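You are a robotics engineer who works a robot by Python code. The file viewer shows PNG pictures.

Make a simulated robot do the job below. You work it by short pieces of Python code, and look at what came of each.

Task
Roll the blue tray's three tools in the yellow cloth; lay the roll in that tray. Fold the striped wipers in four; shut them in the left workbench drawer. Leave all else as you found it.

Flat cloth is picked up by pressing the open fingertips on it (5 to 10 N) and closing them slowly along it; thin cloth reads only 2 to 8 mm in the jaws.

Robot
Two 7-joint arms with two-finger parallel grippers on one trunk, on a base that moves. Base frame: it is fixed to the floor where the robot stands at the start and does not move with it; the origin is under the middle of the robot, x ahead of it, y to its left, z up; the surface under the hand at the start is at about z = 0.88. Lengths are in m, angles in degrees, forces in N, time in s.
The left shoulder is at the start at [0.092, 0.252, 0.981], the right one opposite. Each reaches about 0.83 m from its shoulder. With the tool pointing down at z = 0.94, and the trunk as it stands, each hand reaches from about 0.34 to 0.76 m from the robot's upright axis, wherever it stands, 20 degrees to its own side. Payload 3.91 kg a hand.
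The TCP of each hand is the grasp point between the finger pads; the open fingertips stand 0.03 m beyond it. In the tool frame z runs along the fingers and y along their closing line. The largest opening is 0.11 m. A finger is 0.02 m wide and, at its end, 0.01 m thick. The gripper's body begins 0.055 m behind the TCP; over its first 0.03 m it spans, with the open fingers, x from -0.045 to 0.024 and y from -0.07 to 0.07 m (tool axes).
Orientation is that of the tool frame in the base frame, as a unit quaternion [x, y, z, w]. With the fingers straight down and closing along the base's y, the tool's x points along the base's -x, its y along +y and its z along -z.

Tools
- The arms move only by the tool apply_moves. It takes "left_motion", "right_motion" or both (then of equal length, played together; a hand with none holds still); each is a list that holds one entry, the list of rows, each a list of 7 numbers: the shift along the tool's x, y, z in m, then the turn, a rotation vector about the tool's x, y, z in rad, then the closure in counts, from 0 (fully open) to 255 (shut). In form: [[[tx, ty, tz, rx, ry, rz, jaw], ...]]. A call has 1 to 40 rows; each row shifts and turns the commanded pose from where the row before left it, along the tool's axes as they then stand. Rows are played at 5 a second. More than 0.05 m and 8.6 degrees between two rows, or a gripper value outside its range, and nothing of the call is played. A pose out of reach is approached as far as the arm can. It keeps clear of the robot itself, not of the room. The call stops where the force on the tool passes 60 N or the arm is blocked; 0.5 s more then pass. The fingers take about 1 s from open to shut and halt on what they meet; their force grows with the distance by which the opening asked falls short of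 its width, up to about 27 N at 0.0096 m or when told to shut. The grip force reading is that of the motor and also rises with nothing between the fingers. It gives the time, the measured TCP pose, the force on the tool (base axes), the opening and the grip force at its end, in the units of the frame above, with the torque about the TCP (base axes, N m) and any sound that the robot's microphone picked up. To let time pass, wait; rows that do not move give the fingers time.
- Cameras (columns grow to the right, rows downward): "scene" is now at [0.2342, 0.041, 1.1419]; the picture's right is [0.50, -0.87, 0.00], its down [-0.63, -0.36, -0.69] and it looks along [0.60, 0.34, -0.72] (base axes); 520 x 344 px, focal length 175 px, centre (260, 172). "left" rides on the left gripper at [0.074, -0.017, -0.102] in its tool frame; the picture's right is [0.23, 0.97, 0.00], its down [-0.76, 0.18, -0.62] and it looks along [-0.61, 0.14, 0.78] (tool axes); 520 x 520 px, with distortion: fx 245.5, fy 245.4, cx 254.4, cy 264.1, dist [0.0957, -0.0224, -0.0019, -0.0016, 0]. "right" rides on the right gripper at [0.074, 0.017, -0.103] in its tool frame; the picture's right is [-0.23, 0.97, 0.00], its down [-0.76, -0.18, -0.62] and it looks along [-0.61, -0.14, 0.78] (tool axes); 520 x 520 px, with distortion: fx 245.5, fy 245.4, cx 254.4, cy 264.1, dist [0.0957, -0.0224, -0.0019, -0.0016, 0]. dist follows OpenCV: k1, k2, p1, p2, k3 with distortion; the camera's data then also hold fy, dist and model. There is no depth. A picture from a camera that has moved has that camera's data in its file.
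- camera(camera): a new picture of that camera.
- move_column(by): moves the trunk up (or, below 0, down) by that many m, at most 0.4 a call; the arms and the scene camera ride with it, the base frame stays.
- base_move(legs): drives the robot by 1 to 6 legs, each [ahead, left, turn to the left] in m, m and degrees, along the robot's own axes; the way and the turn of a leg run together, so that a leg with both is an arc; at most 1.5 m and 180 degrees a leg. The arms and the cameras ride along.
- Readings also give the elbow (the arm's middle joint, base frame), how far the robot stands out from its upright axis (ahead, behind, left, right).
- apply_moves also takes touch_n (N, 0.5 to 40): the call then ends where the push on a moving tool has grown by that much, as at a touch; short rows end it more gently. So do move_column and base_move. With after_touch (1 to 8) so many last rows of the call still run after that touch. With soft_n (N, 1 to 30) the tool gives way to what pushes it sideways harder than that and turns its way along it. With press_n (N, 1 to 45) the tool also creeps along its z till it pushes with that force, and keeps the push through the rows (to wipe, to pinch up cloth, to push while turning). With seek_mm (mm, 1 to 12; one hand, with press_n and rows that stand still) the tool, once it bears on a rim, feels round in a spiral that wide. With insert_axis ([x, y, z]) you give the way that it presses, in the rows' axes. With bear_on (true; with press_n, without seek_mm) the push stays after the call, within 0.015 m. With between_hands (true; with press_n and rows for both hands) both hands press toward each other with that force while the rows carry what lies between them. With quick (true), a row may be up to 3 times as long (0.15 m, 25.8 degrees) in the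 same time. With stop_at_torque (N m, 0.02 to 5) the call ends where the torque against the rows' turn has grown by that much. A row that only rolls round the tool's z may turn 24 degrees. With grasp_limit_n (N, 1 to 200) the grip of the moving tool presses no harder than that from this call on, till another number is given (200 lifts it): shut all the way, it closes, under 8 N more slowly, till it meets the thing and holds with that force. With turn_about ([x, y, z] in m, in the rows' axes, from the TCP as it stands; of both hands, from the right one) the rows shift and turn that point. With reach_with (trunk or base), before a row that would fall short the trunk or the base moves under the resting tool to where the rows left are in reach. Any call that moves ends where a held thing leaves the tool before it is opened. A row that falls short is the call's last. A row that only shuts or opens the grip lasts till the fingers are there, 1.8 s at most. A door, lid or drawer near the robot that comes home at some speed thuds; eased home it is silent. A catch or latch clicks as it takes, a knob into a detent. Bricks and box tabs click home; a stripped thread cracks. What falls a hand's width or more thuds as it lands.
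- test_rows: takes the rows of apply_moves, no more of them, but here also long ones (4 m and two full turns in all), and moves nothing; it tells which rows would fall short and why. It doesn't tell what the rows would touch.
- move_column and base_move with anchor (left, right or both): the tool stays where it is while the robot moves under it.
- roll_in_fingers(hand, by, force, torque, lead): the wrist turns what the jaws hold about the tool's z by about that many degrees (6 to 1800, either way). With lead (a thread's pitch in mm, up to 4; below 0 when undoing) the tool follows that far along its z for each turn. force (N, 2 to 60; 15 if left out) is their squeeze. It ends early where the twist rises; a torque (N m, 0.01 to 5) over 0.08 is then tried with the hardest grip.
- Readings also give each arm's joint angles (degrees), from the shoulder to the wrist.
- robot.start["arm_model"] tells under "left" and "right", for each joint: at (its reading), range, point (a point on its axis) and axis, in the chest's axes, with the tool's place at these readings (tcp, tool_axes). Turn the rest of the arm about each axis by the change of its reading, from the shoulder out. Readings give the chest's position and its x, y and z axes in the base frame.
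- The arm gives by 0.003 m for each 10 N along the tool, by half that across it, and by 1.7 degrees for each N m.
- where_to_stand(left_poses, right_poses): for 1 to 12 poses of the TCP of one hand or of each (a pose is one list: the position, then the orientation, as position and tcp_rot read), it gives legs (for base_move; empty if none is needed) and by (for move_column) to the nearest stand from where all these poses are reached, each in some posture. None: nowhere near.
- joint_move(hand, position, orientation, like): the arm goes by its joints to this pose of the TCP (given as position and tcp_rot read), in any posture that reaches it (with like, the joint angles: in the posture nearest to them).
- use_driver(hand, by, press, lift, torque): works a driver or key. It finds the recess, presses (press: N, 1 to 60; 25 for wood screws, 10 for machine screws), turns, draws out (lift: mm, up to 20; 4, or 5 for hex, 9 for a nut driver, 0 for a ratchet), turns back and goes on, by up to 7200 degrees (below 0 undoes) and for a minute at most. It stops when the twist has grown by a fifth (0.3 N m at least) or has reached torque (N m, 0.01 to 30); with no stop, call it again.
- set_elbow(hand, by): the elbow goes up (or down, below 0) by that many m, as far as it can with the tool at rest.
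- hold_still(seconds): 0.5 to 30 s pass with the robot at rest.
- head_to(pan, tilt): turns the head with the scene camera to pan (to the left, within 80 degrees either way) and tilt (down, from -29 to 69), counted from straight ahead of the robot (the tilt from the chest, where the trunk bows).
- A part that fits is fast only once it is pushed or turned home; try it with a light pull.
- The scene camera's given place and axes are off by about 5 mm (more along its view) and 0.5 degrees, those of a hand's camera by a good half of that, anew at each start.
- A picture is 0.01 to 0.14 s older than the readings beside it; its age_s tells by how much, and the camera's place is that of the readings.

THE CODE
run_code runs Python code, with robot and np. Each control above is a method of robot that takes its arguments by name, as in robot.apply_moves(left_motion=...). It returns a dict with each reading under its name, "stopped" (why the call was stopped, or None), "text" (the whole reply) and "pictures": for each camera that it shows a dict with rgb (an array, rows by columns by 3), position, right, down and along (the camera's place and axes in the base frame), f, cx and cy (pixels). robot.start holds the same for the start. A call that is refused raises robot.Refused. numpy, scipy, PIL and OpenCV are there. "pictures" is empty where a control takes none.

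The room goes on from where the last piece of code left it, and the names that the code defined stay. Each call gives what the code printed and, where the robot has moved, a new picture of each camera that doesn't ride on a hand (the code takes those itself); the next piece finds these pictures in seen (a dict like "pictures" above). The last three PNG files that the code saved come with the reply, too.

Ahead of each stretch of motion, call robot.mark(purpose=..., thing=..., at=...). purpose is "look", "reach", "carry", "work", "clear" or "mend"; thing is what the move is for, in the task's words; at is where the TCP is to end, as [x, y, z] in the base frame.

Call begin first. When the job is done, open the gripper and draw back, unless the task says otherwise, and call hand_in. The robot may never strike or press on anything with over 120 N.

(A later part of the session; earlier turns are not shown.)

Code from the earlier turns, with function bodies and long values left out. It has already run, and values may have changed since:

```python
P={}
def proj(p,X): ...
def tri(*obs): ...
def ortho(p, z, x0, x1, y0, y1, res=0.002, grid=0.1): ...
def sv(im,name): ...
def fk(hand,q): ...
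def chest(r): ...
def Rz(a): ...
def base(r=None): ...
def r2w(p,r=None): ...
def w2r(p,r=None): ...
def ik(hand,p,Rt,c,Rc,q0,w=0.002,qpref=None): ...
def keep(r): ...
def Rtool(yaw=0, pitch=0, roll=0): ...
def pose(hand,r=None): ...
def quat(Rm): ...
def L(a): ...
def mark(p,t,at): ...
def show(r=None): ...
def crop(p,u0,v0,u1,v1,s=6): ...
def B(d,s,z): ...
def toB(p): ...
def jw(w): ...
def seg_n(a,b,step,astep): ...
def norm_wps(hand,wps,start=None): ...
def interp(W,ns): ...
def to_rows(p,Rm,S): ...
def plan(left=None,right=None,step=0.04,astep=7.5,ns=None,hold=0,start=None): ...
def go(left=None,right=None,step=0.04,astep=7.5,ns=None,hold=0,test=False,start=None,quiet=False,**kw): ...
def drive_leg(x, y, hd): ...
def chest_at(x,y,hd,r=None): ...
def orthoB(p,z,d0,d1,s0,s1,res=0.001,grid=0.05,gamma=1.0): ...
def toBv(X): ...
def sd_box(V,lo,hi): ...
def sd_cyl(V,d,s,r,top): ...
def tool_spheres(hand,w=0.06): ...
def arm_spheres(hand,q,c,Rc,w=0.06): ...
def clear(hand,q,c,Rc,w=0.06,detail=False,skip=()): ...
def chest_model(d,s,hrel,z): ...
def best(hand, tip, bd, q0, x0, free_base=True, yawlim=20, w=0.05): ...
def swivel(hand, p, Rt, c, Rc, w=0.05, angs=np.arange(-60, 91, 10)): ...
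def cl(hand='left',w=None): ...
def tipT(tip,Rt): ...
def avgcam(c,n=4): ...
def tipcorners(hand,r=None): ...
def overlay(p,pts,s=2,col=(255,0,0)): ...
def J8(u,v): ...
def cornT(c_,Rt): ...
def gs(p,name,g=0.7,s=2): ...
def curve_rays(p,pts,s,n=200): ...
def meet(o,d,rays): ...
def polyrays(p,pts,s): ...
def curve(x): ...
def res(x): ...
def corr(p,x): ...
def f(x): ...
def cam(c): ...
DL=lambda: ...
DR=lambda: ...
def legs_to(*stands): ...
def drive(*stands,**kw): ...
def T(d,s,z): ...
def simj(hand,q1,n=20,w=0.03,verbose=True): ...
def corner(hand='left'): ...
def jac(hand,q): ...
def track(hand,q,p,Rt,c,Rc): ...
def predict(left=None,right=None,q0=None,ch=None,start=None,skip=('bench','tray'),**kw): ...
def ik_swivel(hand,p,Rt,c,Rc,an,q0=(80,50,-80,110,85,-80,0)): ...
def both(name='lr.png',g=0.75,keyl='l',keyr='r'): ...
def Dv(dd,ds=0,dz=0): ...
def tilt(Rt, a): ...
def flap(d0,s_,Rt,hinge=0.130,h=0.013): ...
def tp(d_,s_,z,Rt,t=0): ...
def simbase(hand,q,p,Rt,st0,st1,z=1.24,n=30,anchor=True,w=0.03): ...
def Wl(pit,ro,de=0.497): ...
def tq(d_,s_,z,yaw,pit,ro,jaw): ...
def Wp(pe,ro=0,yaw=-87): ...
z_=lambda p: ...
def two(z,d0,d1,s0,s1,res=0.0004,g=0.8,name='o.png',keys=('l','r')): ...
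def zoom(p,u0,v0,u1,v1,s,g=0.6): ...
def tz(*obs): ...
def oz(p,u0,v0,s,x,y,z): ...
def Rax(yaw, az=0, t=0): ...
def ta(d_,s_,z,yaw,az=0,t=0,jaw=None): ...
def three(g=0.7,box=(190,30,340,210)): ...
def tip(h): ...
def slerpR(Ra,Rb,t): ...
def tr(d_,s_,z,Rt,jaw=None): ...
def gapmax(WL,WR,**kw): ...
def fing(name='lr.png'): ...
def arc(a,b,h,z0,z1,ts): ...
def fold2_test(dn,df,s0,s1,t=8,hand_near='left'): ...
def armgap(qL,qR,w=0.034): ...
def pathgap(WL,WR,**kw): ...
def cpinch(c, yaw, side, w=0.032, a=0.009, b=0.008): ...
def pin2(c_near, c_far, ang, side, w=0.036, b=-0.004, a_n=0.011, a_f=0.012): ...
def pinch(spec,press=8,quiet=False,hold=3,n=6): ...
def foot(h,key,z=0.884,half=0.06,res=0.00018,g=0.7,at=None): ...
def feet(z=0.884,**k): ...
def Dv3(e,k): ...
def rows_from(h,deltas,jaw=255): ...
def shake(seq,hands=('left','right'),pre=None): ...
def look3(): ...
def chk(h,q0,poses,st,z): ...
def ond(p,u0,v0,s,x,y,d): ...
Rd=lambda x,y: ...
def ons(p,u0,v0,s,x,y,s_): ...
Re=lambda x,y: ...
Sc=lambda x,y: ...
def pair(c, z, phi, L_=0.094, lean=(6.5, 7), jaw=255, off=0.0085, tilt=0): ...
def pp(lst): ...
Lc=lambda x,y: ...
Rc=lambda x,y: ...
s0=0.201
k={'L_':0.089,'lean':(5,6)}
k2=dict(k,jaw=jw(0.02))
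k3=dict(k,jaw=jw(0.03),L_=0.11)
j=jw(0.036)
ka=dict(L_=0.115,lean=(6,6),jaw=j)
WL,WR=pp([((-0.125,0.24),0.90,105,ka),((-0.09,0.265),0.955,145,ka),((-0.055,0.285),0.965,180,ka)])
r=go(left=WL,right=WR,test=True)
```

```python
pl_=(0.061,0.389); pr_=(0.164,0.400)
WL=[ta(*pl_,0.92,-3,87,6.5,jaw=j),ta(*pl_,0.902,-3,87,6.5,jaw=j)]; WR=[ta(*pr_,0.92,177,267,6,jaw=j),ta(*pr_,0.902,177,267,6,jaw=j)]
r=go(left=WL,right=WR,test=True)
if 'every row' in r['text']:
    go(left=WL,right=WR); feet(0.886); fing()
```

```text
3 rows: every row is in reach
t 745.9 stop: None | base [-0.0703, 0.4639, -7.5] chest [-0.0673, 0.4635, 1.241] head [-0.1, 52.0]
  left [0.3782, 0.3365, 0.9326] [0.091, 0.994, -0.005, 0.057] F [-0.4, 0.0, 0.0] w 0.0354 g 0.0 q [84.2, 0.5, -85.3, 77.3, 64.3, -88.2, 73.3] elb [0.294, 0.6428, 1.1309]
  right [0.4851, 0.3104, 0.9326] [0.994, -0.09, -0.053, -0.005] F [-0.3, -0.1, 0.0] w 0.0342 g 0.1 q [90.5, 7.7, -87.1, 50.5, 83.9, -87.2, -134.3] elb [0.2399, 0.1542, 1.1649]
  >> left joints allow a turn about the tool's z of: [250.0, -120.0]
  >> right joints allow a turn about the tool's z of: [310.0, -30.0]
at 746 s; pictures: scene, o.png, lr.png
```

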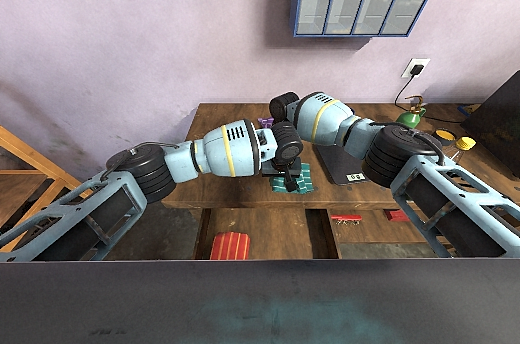

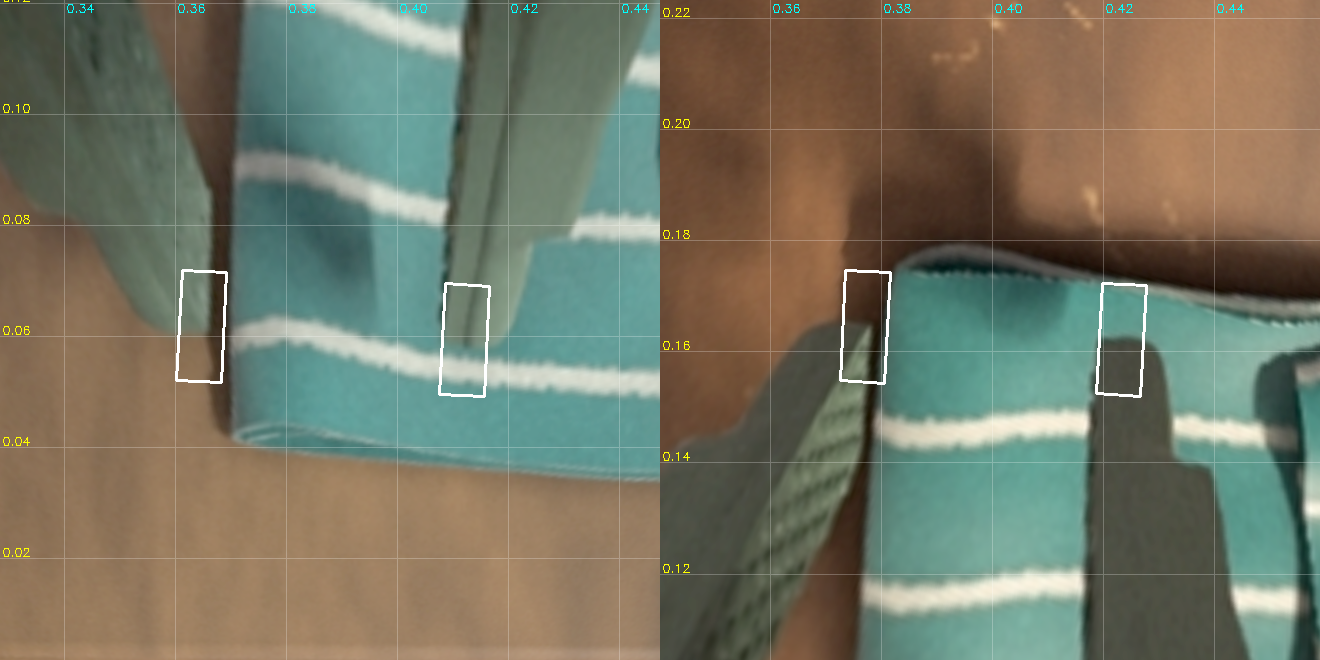

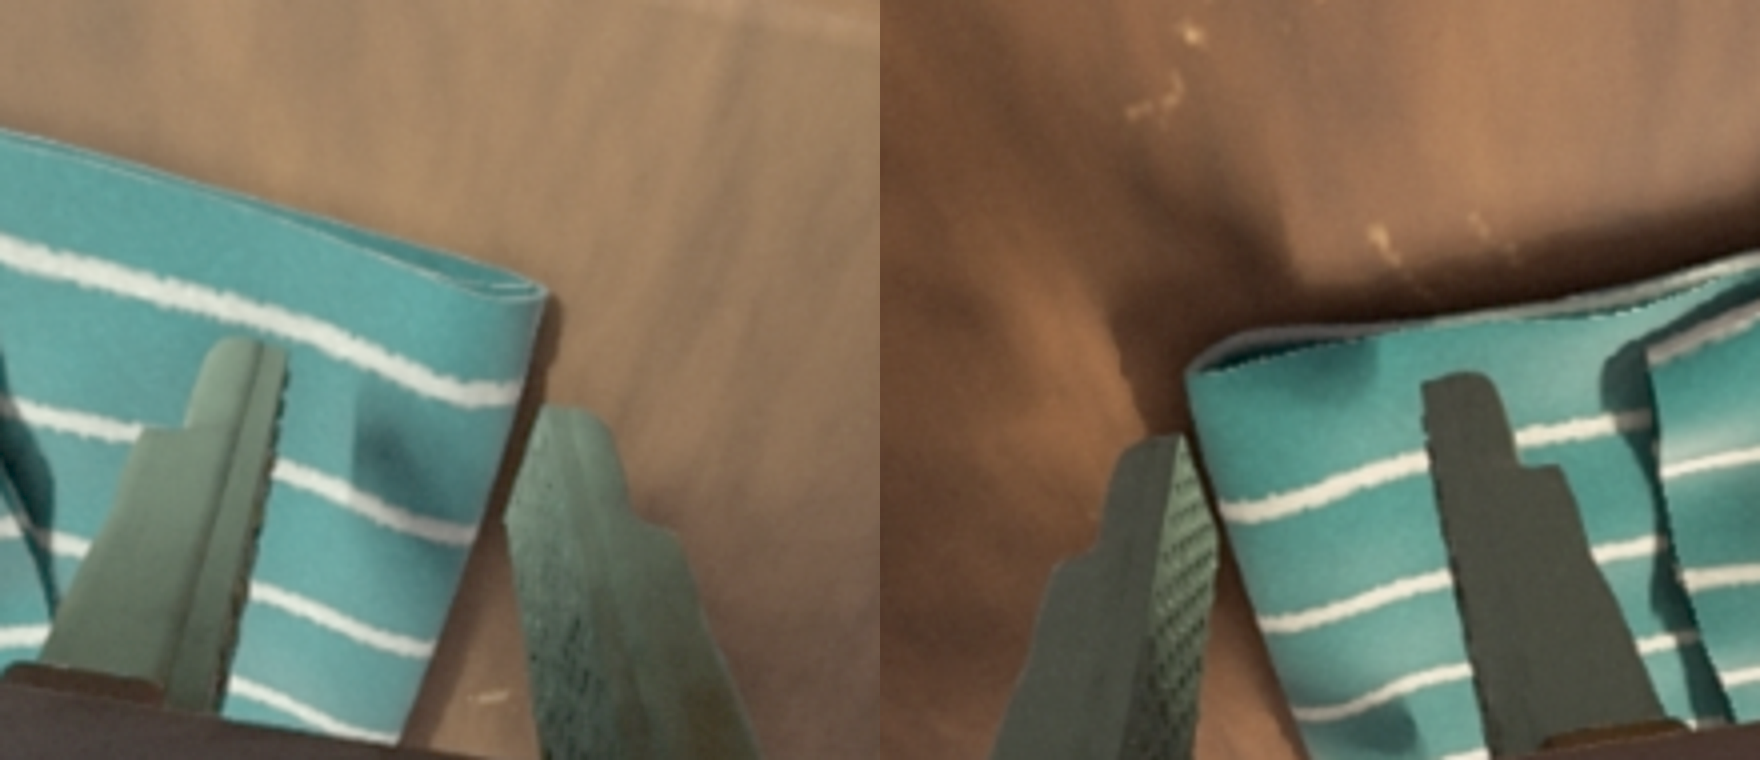

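```python
pl_=(0.056,0.3865); pr_=(0.163,0.3975)
go(left=[ta(*pl_,0.888,-3,87,6,jaw=j)],right=[ta(*pr_,0.888,177,267,5.5,jaw=j)],quiet=True)
r=pinch({'left':np.zeros(3),'right':np.zeros(3)},press=8,n=8)
fing()
```

```text
t 755.1 stop: None | base [-0.0703, 0.4639, -7.5] chest [-0.0684, 0.464, 1.2411] head [-0.1, 52.0]
  left [0.3756, 0.3378, 0.9101] [0.089, 0.994, -0.008, 0.056] F [2.0, -1.3, 9.6] w 0.0097 g 24.7 q [81.9, 0.5, -86.0, 76.3, 62.4, -86.3, 72.9] elb [0.29, 0.6433, 1.1181]
  right [0.4833, 0.3153, 0.9114] [0.995, -0.089, -0.045, -0.006] F [-2.4, 2.1, 7.2] w 0.0026 g 27.1 q [88.4, 7.0, -87.2, 49.8, 82.0, -84.8, -134.4] elb [0.238, 0.158, 1.1531]
  >> left joints allow a turn about the tool's z of: [250.0, -120.0]
  >> right joints allow a turn about the tool's z of: [310.0, -30.0]
  !! left off by [ 0.001  -0.0008 -0.0071]
  !! right off by [-0.0014  0.001  -0.0065]
at 755 s; pictures: scene, lr.png
```

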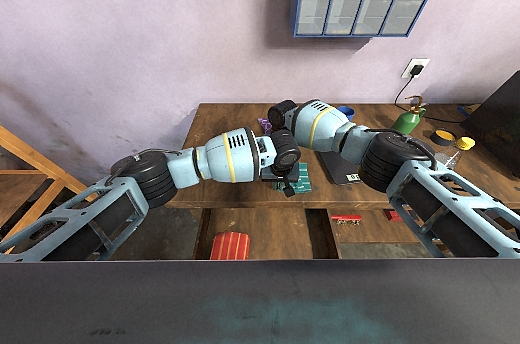

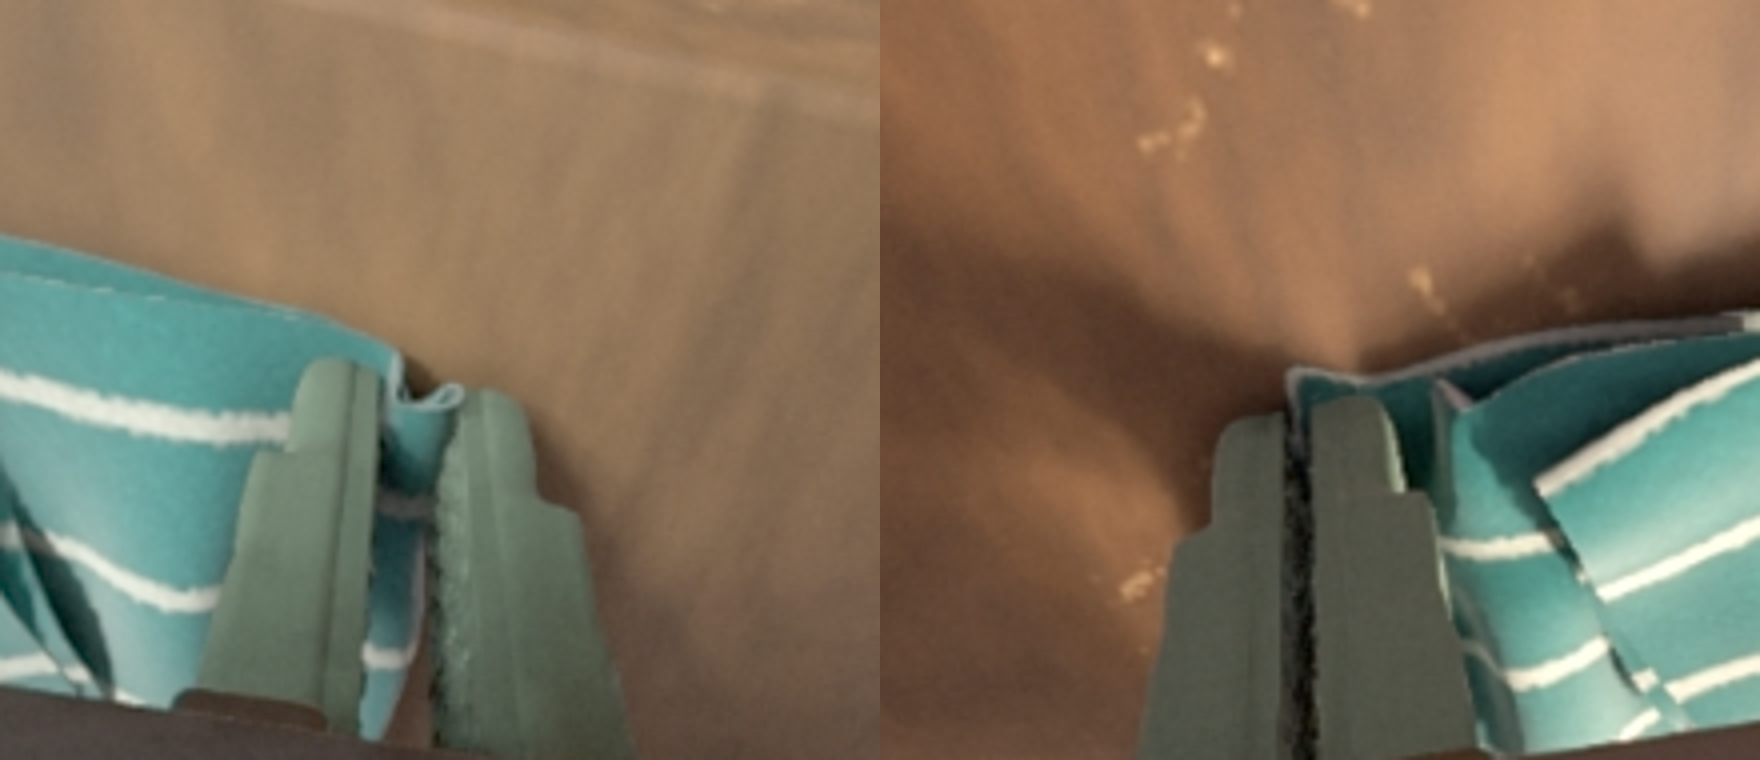

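```python
mark('carry','teal striped wiper',B(-0.09,0.53,0.755))
WL=[ta(0.058,0.387,0.884,-3,87,6,jaw=255),ta(0.058,0.40,0.925,-3,87,6,jaw=255)]; WR=[ta(0.161,0.397,0.885,177,267,5.5,jaw=255),ta(0.160,0.41,0.925,177,267,5.5,jaw=255)]
go(left=WL,right=WR,ns=[3,3]); both(); fing('f.png')
```

```text
t 757.3 stop: None | base [-0.0703, 0.4639, -7.5] chest [-0.0672, 0.4635, 1.2411] head [-0.1, 52.0]
  left [0.3748, 0.3259, 0.9504] [0.093, 0.994, -0.002, 0.05] F [-0.2, -0.3, -0.5] w 0.0092 g 23.7 q [85.1, -1.6, -83.2, 75.9, 65.1, -91.0, 72.7] elb [0.294, 0.6312, 1.137]
  right [0.4806, 0.3, 0.9501] [0.994, -0.094, -0.05, -0.002] F [-0.4, 0.1, 0.0] w 0.0024 g 27.1 q [91.2, 10.8, -85.3, 55.5, 82.9, -89.4, -132.1] elb [0.238, 0.1358, 1.17]
  >> left joints allow a turn about the tool's z of: [240.0, -120.0]
  >> right joints allow a turn about the tool's z of: [310.0, -40.0]
  !! left off by [ 0.0002  0.0005 -0.0044]
  !! right off by [ 0.0003 -0.0012 -0.0048]
at 757 s; pictures: scene, lr.png, f.png
```

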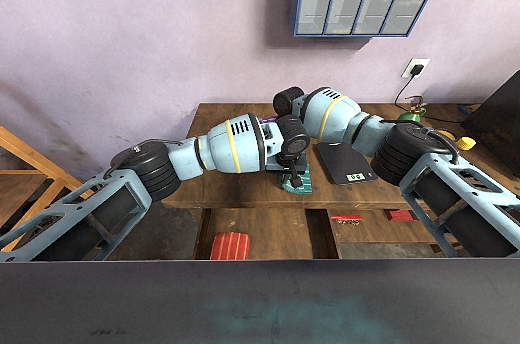

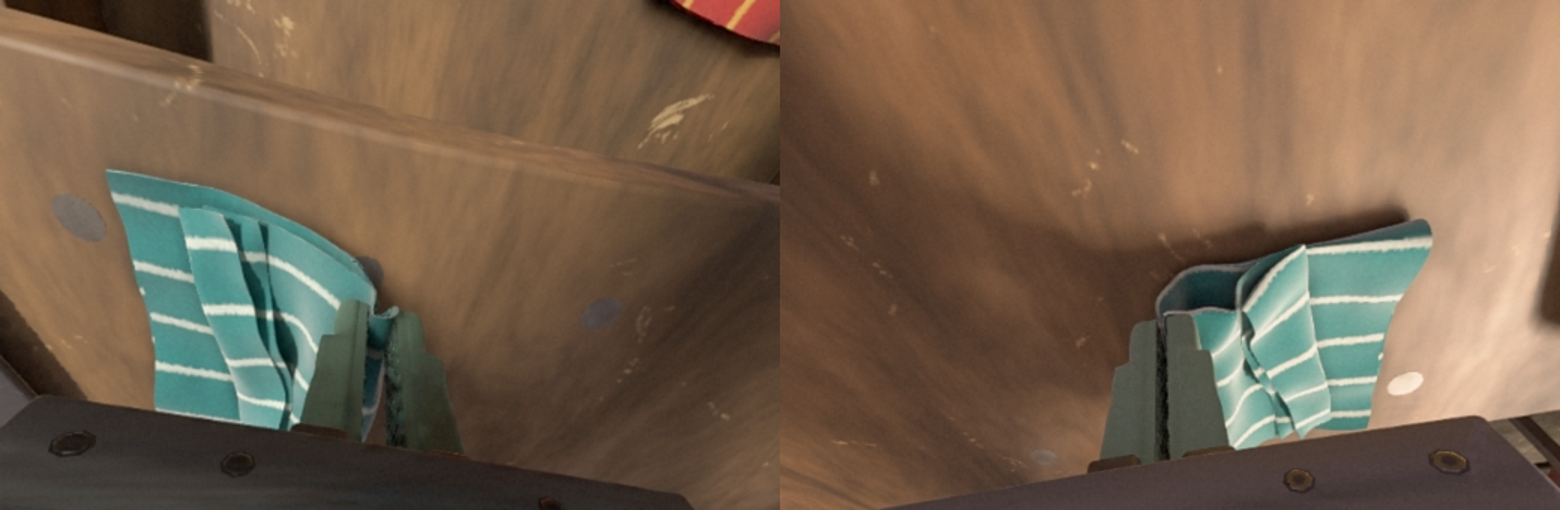

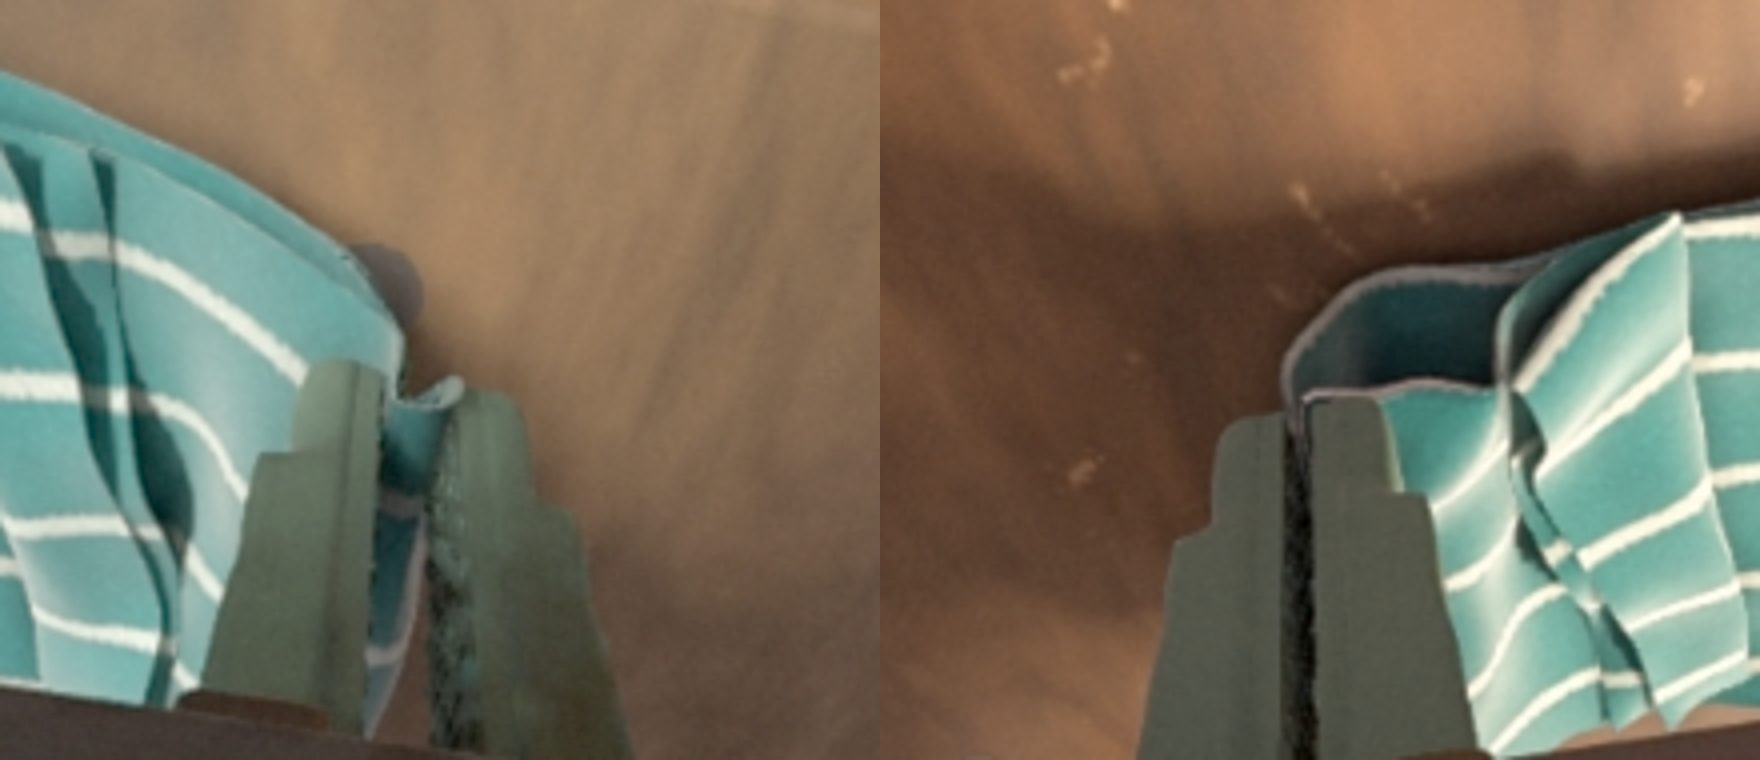

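```python
WL=[ta(0.058,0.42,0.98,-3,87,6,jaw=255),ta(0.05,0.43,1.045,-3,87,6,jaw=255)]; WR=[ta(0.160,0.43,0.98,177,267,5.5,jaw=255),ta(0.152,0.44,1.045,177,267,5.5,jaw=255)]
r=go(left=WL,right=WR,step=0.02,test=True)
if 'every row' in r['text']:
    go(left=WL,right=WR,step=0.02,hold=4)
    P['l']=avgcam('left'); P['r']=avgcam('right'); P['s']=avgcam('scene')
    sv(np.hstack([zoom(P['l'],185,100,325,240,6,0.55),zoom(P['r'],185,100,325,240,6,0.6)]),'lr.png'); sv(zoom(P['s'],260,130,360,215,11,0.7),'s.png')
```

```text
8 rows: every row is in reach
t 760.5 stop: None | base [-0.0703, 0.4639, -7.5] chest [-0.0673, 0.4635, 1.2412] head [-0.1, 52.0]
  left [0.363, 0.297, 1.0753] [0.089, 0.995, -0.002, 0.051] F [-0.1, 0.0, -0.2] w 0.0092 g 24.0 q [95.8, -7.2, -75.4, 74.3, 72.7, -101.6, 75.4] elb [0.2981, 0.5978, 1.2022]
  right [0.4688, 0.2729, 1.075] [0.995, -0.092, -0.048, -0.004] F [-0.4, -0.1, 0.0] w 0.0024 g 26.8 q [101.0, 17.6, -80.6, 65.4, 88.8, -100.6, -128.9] elb [0.233, 0.0969, 1.2291]
  >> left joints allow a turn about the tool's z of: [200.0, -80.0]
  >> right joints allow a turn about the tool's z of: [300.0, -40.0]
at 761 s; pictures: scene, lr.png, s.png
```

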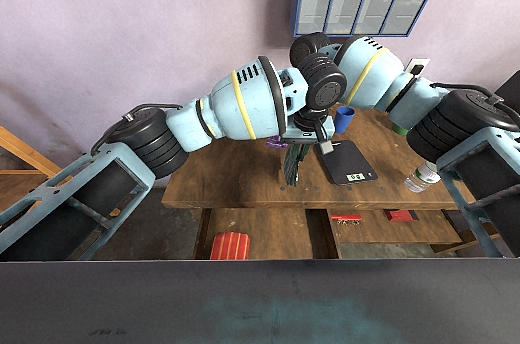

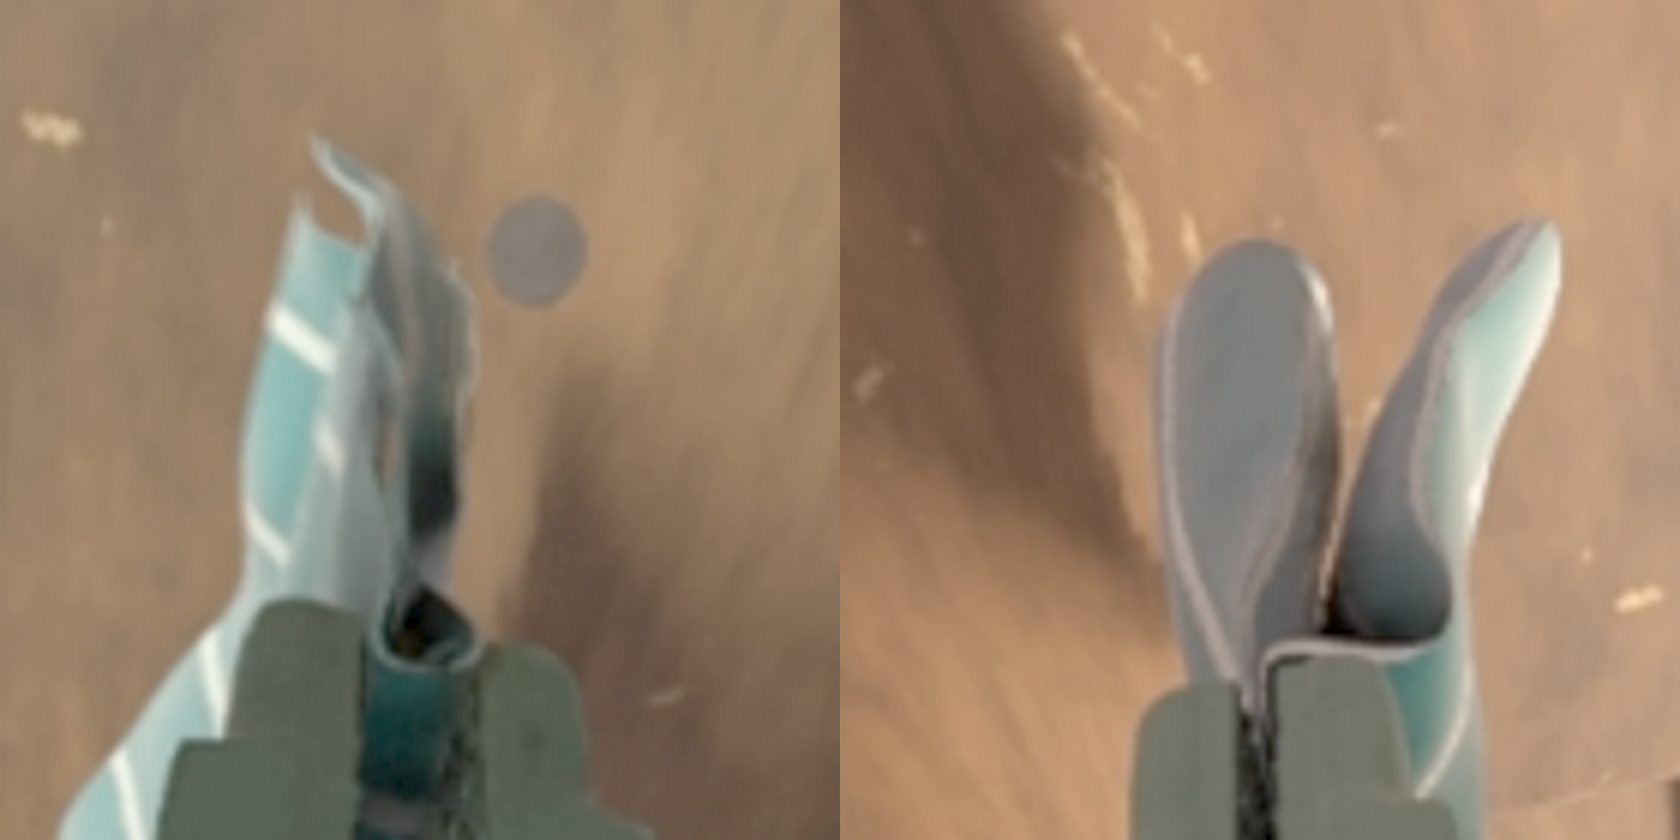

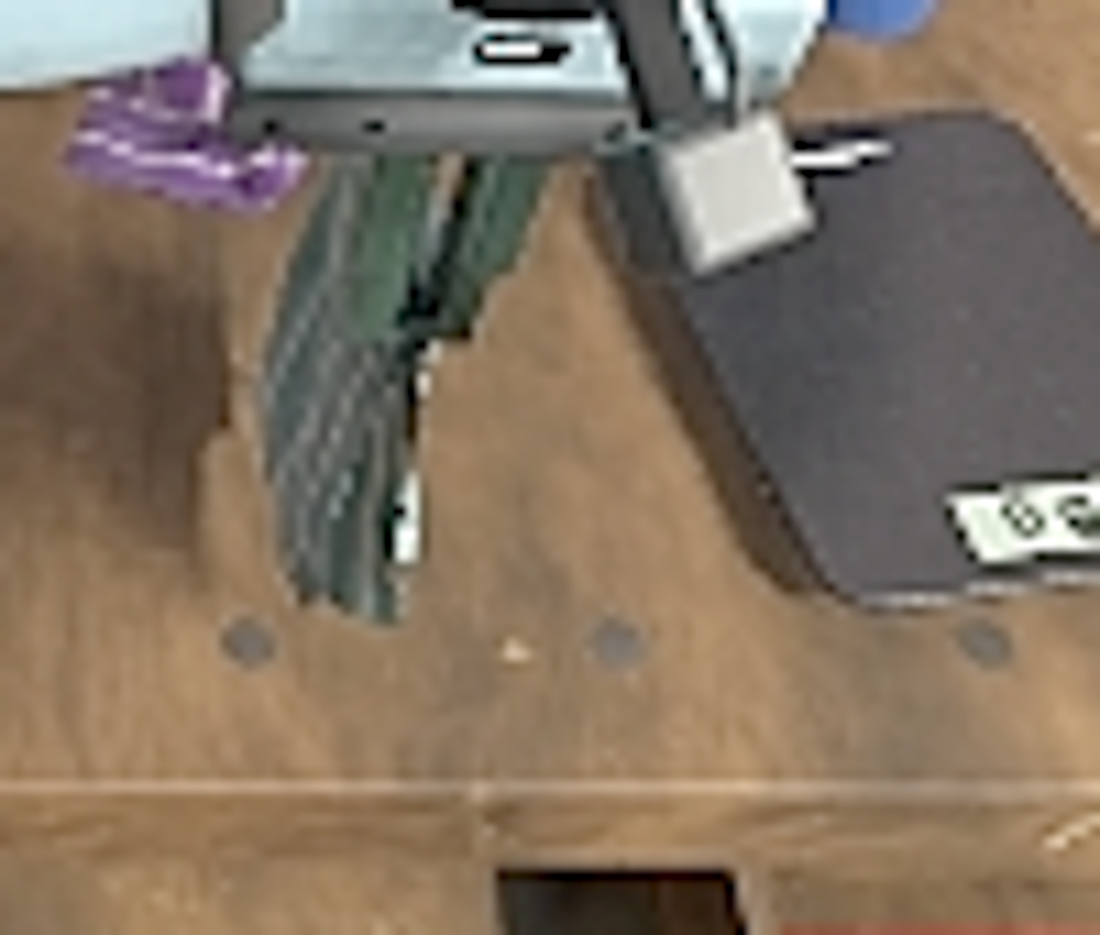

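```python
drive((-0.56,0.44,0))
tl,tr_=toB(tip('left')),toB(tip('right')); print(tl,tr_)
c0=(tl[:2]+tr_[:2]-[0,0.0085])/2; print(c0)
kt=dict(L_=0.099,lean=(5.5,5.5)); kt2=dict(L_=0.097,lean=(5,5)); s0=0.49
WL,WR=pp([((c0[0]-0.02,c0[1]-0.02),1.04,160,kt),((-0.095,0.51),1.02,130,kt),((-0.12,0.495),0.97,100,kt2),((-0.125,s0),0.90,90,kt2)])
predict(WL,WR); print(pathgap(WL,WR)); r=go(left=WL,right=WR,test=True)
if 'every row' in r['text']:
    go(left=WL,right=WR,step=0.03,hold=3)
    P['l']=avgcam('left'); P['r']=avgcam('right'); P['s']=avgcam('scene')
    sv(np.hstack([zoom(P['l'],185,100,325,240,6,0.5),zoom(P['r'],185,100,325,240,6,0.55)]),'lr.png'); sv(zoom(P['s'],220,160,330,260,11,0.6),'s.png')
```

```text
t 763.1 stop: None | base [-0.2469, 0.3658, -7.3] chest [-0.2418, 0.3641, 1.2412] head [-0.1, 52.0]
  left [0.1882, 0.1968, 1.0755] [0.09, 0.995, -0.002, 0.051] F [-0.2, 0.1, -0.5] w 0.0092 g 23.3 q [95.8, -7.2, -75.4, 74.3, 72.7, -101.6, 75.4] elb [0.1241, 0.499, 1.2021]
  right [0.2942, 0.1722, 1.0753] [0.995, -0.093, -0.048, -0.004] F [-0.6, -0.3, -0.6] w 0.0024 g 27.3 q [101.0, 17.6, -80.6, 65.4, 88.8, -100.5, -128.9] elb [0.0588, -0.003, 1.229]
  base [-0.5666  0.4404  0.    ] 0.2
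[-0.1102  0.5515  1.0457] [-0.0078  0.5621  1.0454]
[-0.059   0.5525]
  pred left q [ 84.  15. -85.  91.  73. -85. -15.] elb [-0.23   0.132  1.13 ] clear (0.267, {}) err 0.0 limit (14, 6) minj6 85
  pred right q [ 83.  32. -85. 101.  74. -84. -21.] elb [-0.26   0.843  1.138] clear (0.18, {}) err 0.0 limit (15, 6) minj6 84
(0.005, 0)
14 rows: every row is in reach
t 767.9 stop: None | base [-0.2471, 0.3657, -7.3] chest [-0.2413, 0.3643, 1.2413] head [-0.1, 52.0]
  left [0.1921, 0.3096, 0.9295] [0.75, 0.66, -0.032, 0.029] F [-0.3, 0.3, -0.4] w 0.0088 g 22.3 q [83.3, 15.0, -84.8, 91.0, 71.9, -85.4, -14.6] elb [0.127, 0.6269, 1.1271]
  right [0.1787, 0.2007, 0.9305] [-0.661, 0.749, 0.029, 0.033] F [0.1, 0.4, -0.2] w 0.0024 g 27.2 q [83.2, 31.4, -84.3, 101.2, 74.2, -83.8, -21.3] elb [0.0051, -0.072, 1.137]
  >> left joints allow a turn about the tool's z of: [160.0, -210.0]
  >> right joints allow a turn about the tool's z of: [210.0, -150.0]
at 768 s; pictures: scene, lr.png, s.png
```

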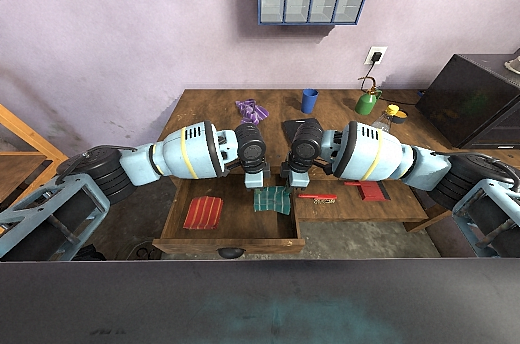

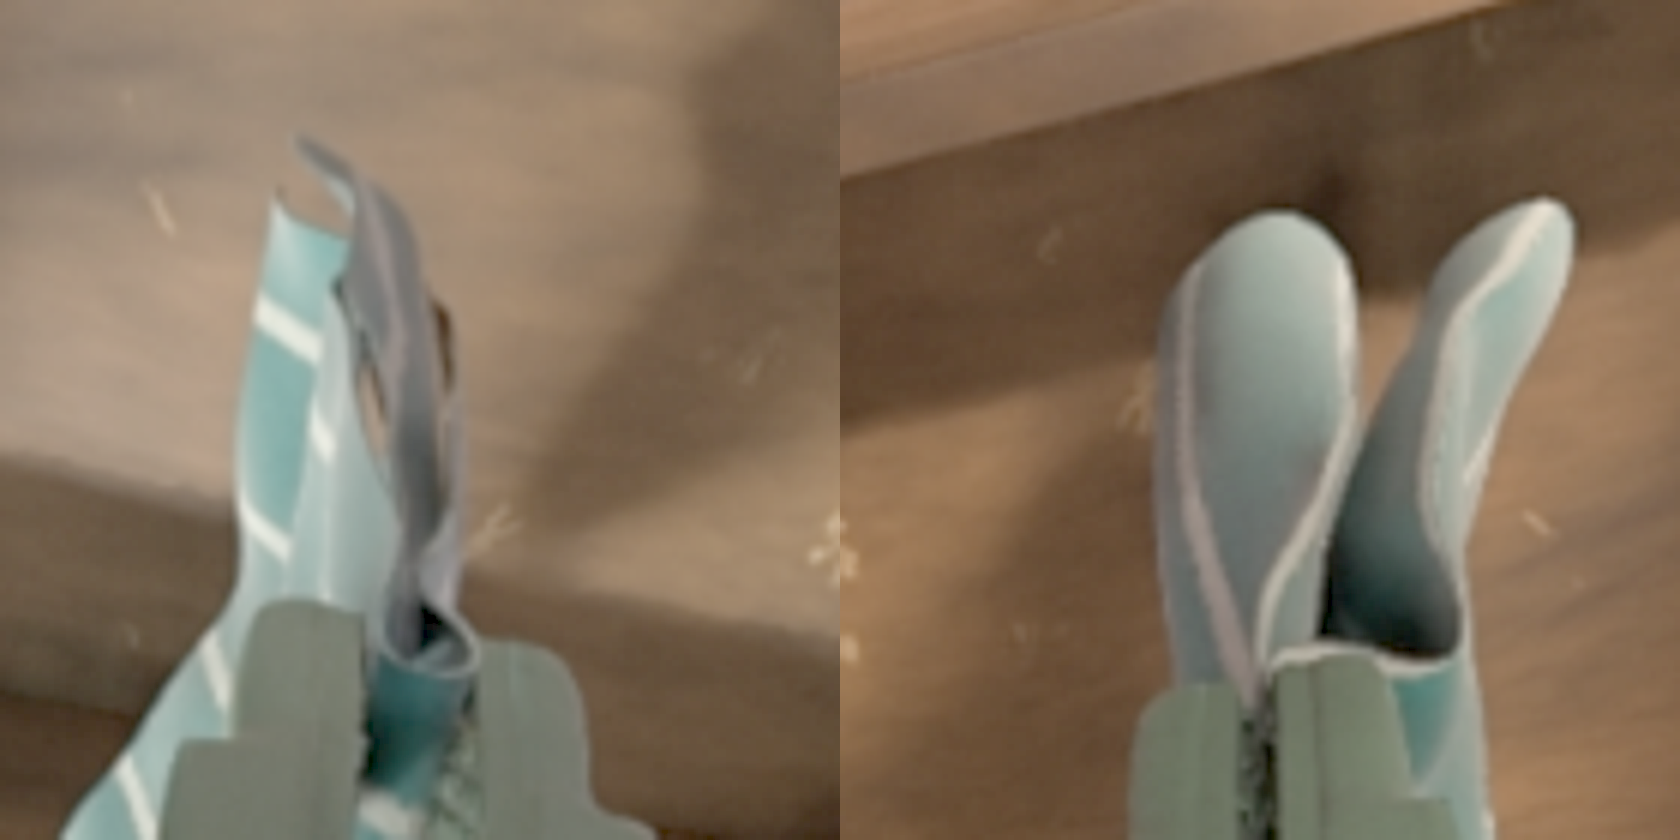

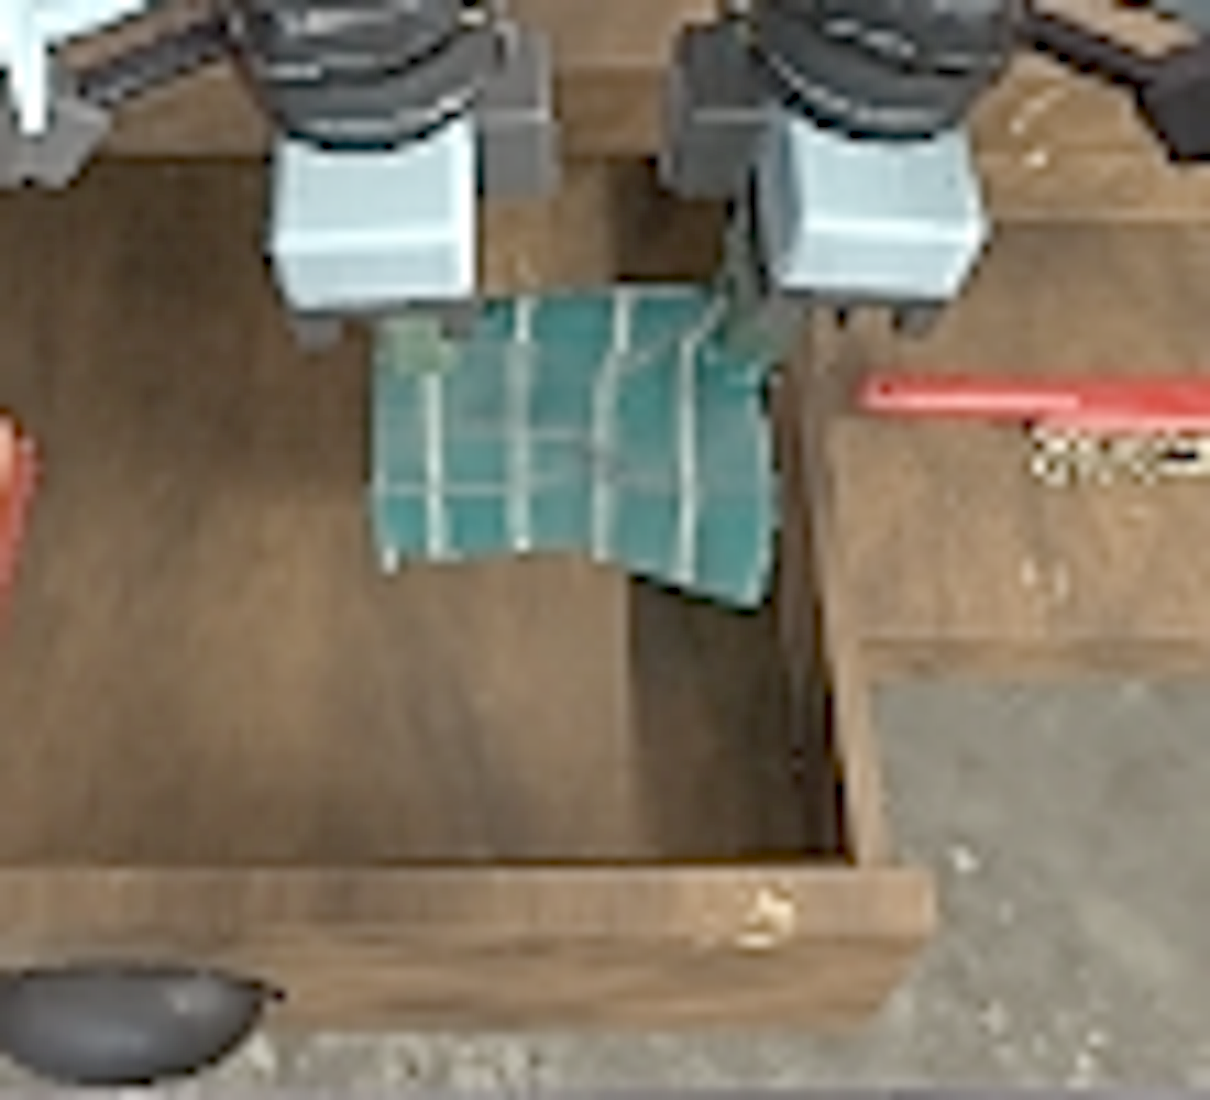

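```python
sv(zoom(P['r'],0,0,520,300,3,0.5),'r.png')
print(toB(P['r']['position']))
print('scene wall top inner/outer',[ (z,oz(P['s'],220,160,11,855,860,z)[1],oz(P['s'],220,160,11,885,860,z)[1]) for z in (0.79,0.80,0.81,0.82)])
```

```text
[-0.1384  0.6335  1.028 ]
scene wall top inner/outer [(0.79, np.float64(0.5716), np.float64(0.581)), (0.8, np.float64(0.5695), np.float64(0.5788)), (0.81, np.float64(0.5674), np.float64(0.5765)), (0.82, np.float64(0.5653), np.float64(0.5743))]
at 768 s; pictures: r.png
```

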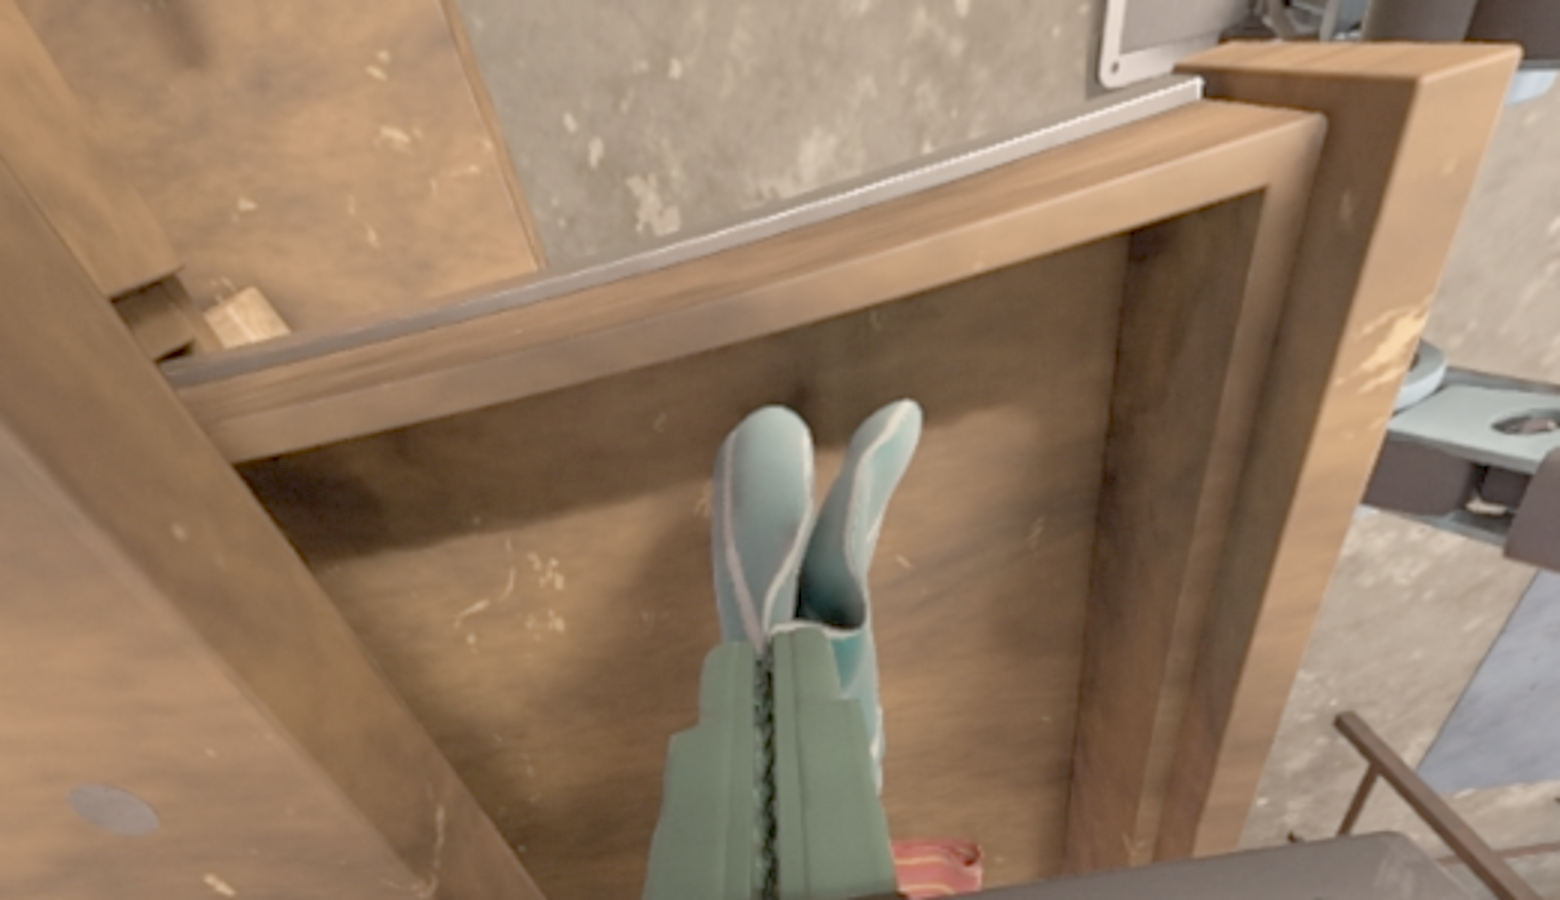

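```python
Rc=lambda x,y:(P['r'],0,0,3,x,y)
print('box corner outer',ond(*Rc(1327,116),-0.261),'panel top inner',ond(*Rc(1418,80),-0.261),'box inner corner',ond(*Rc(1267,187),-0.249), 'floor',ond(*Rc(1078,700),-0.249))
s0=0.485
WL,WR=pp([((-0.17,s0),0.885,90,kt2),((-0.207,s0),0.868,90,kt2)])
WL2,WR2=pp([((-0.205,s0),0.842,90,kt2),((-0.175,s0),0.828,90,kt2),((-0.135,s0),0.788,90,kt2),((-0.096,s0),0.748,90,kt2),((-0.083,s0),0.732,90,kt2)])
go(left=WL+WL2,right=WR+WR2,step=0.016,test=True)
```

```text
box corner outer [-0.261   0.5921  0.8004] panel top inner [-0.261   0.5982  0.8283] box inner corner [-0.249   0.5837  0.8052] floor [-0.249   0.3746  0.7223]
22 rows: every row is in reach
at 768 s; pictures: scene
```

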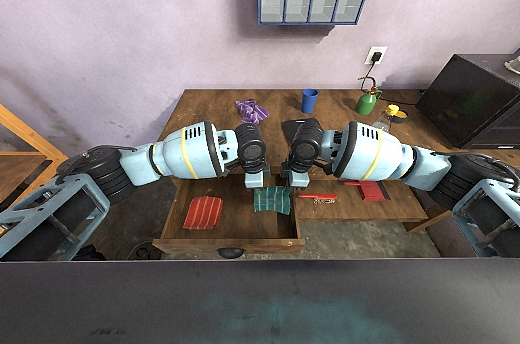

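```python
go(left=WL,right=WR,step=0.022,hold=1,quiet=True)
go(left=WL2,right=WR2,step=0.016)
P['r']=avgcam('right'); P['l']=avgcam('left'); P['s']=avgcam('scene')
sv(zoom(P['l'],0,90,330,310,5,0.6),'l.png'); sv(orthoB(P['l'],0.722,-0.26,-0.04,0.38,0.58,res=0.00025,grid=0.02,gamma=0.6),'o.png'); sv(zoom(P['s'],220,160,330,260,11,0.6),'s.png')
```

```text
t 773.6 stop: None | base [-0.2471, 0.3657, -7.3] chest [-0.2412, 0.3641, 1.2411] head [-0.1, 52.0]
  left [0.233, 0.3095, 0.762] [0.753, 0.656, -0.031, 0.031] F [-0.6, 0.2, -0.2] w 0.0088 g 22.5 q [71.1, 5.8, -89.8, 59.8, 65.6, -67.6, -32.9] elb [0.0928, 0.5779, 1.0591]
  right [0.219, 0.1995, 0.7615] [-0.659, 0.751, 0.029, 0.033] F [-0.4, 0.3, 0.3] w 0.0024 g 27.0 q [70.8, 20.2, -89.2, 70.9, 66.9, -66.7, -36.1] elb [0.0039, -0.01, 1.0639]
  >> left joints allow a turn about the tool's z of: [140.0, -230.0]
  >> right joints allow a turn about the tool's z of: [250.0, -140.0]
at 774 s; pictures: scene, l.png, o.png, s.png
```

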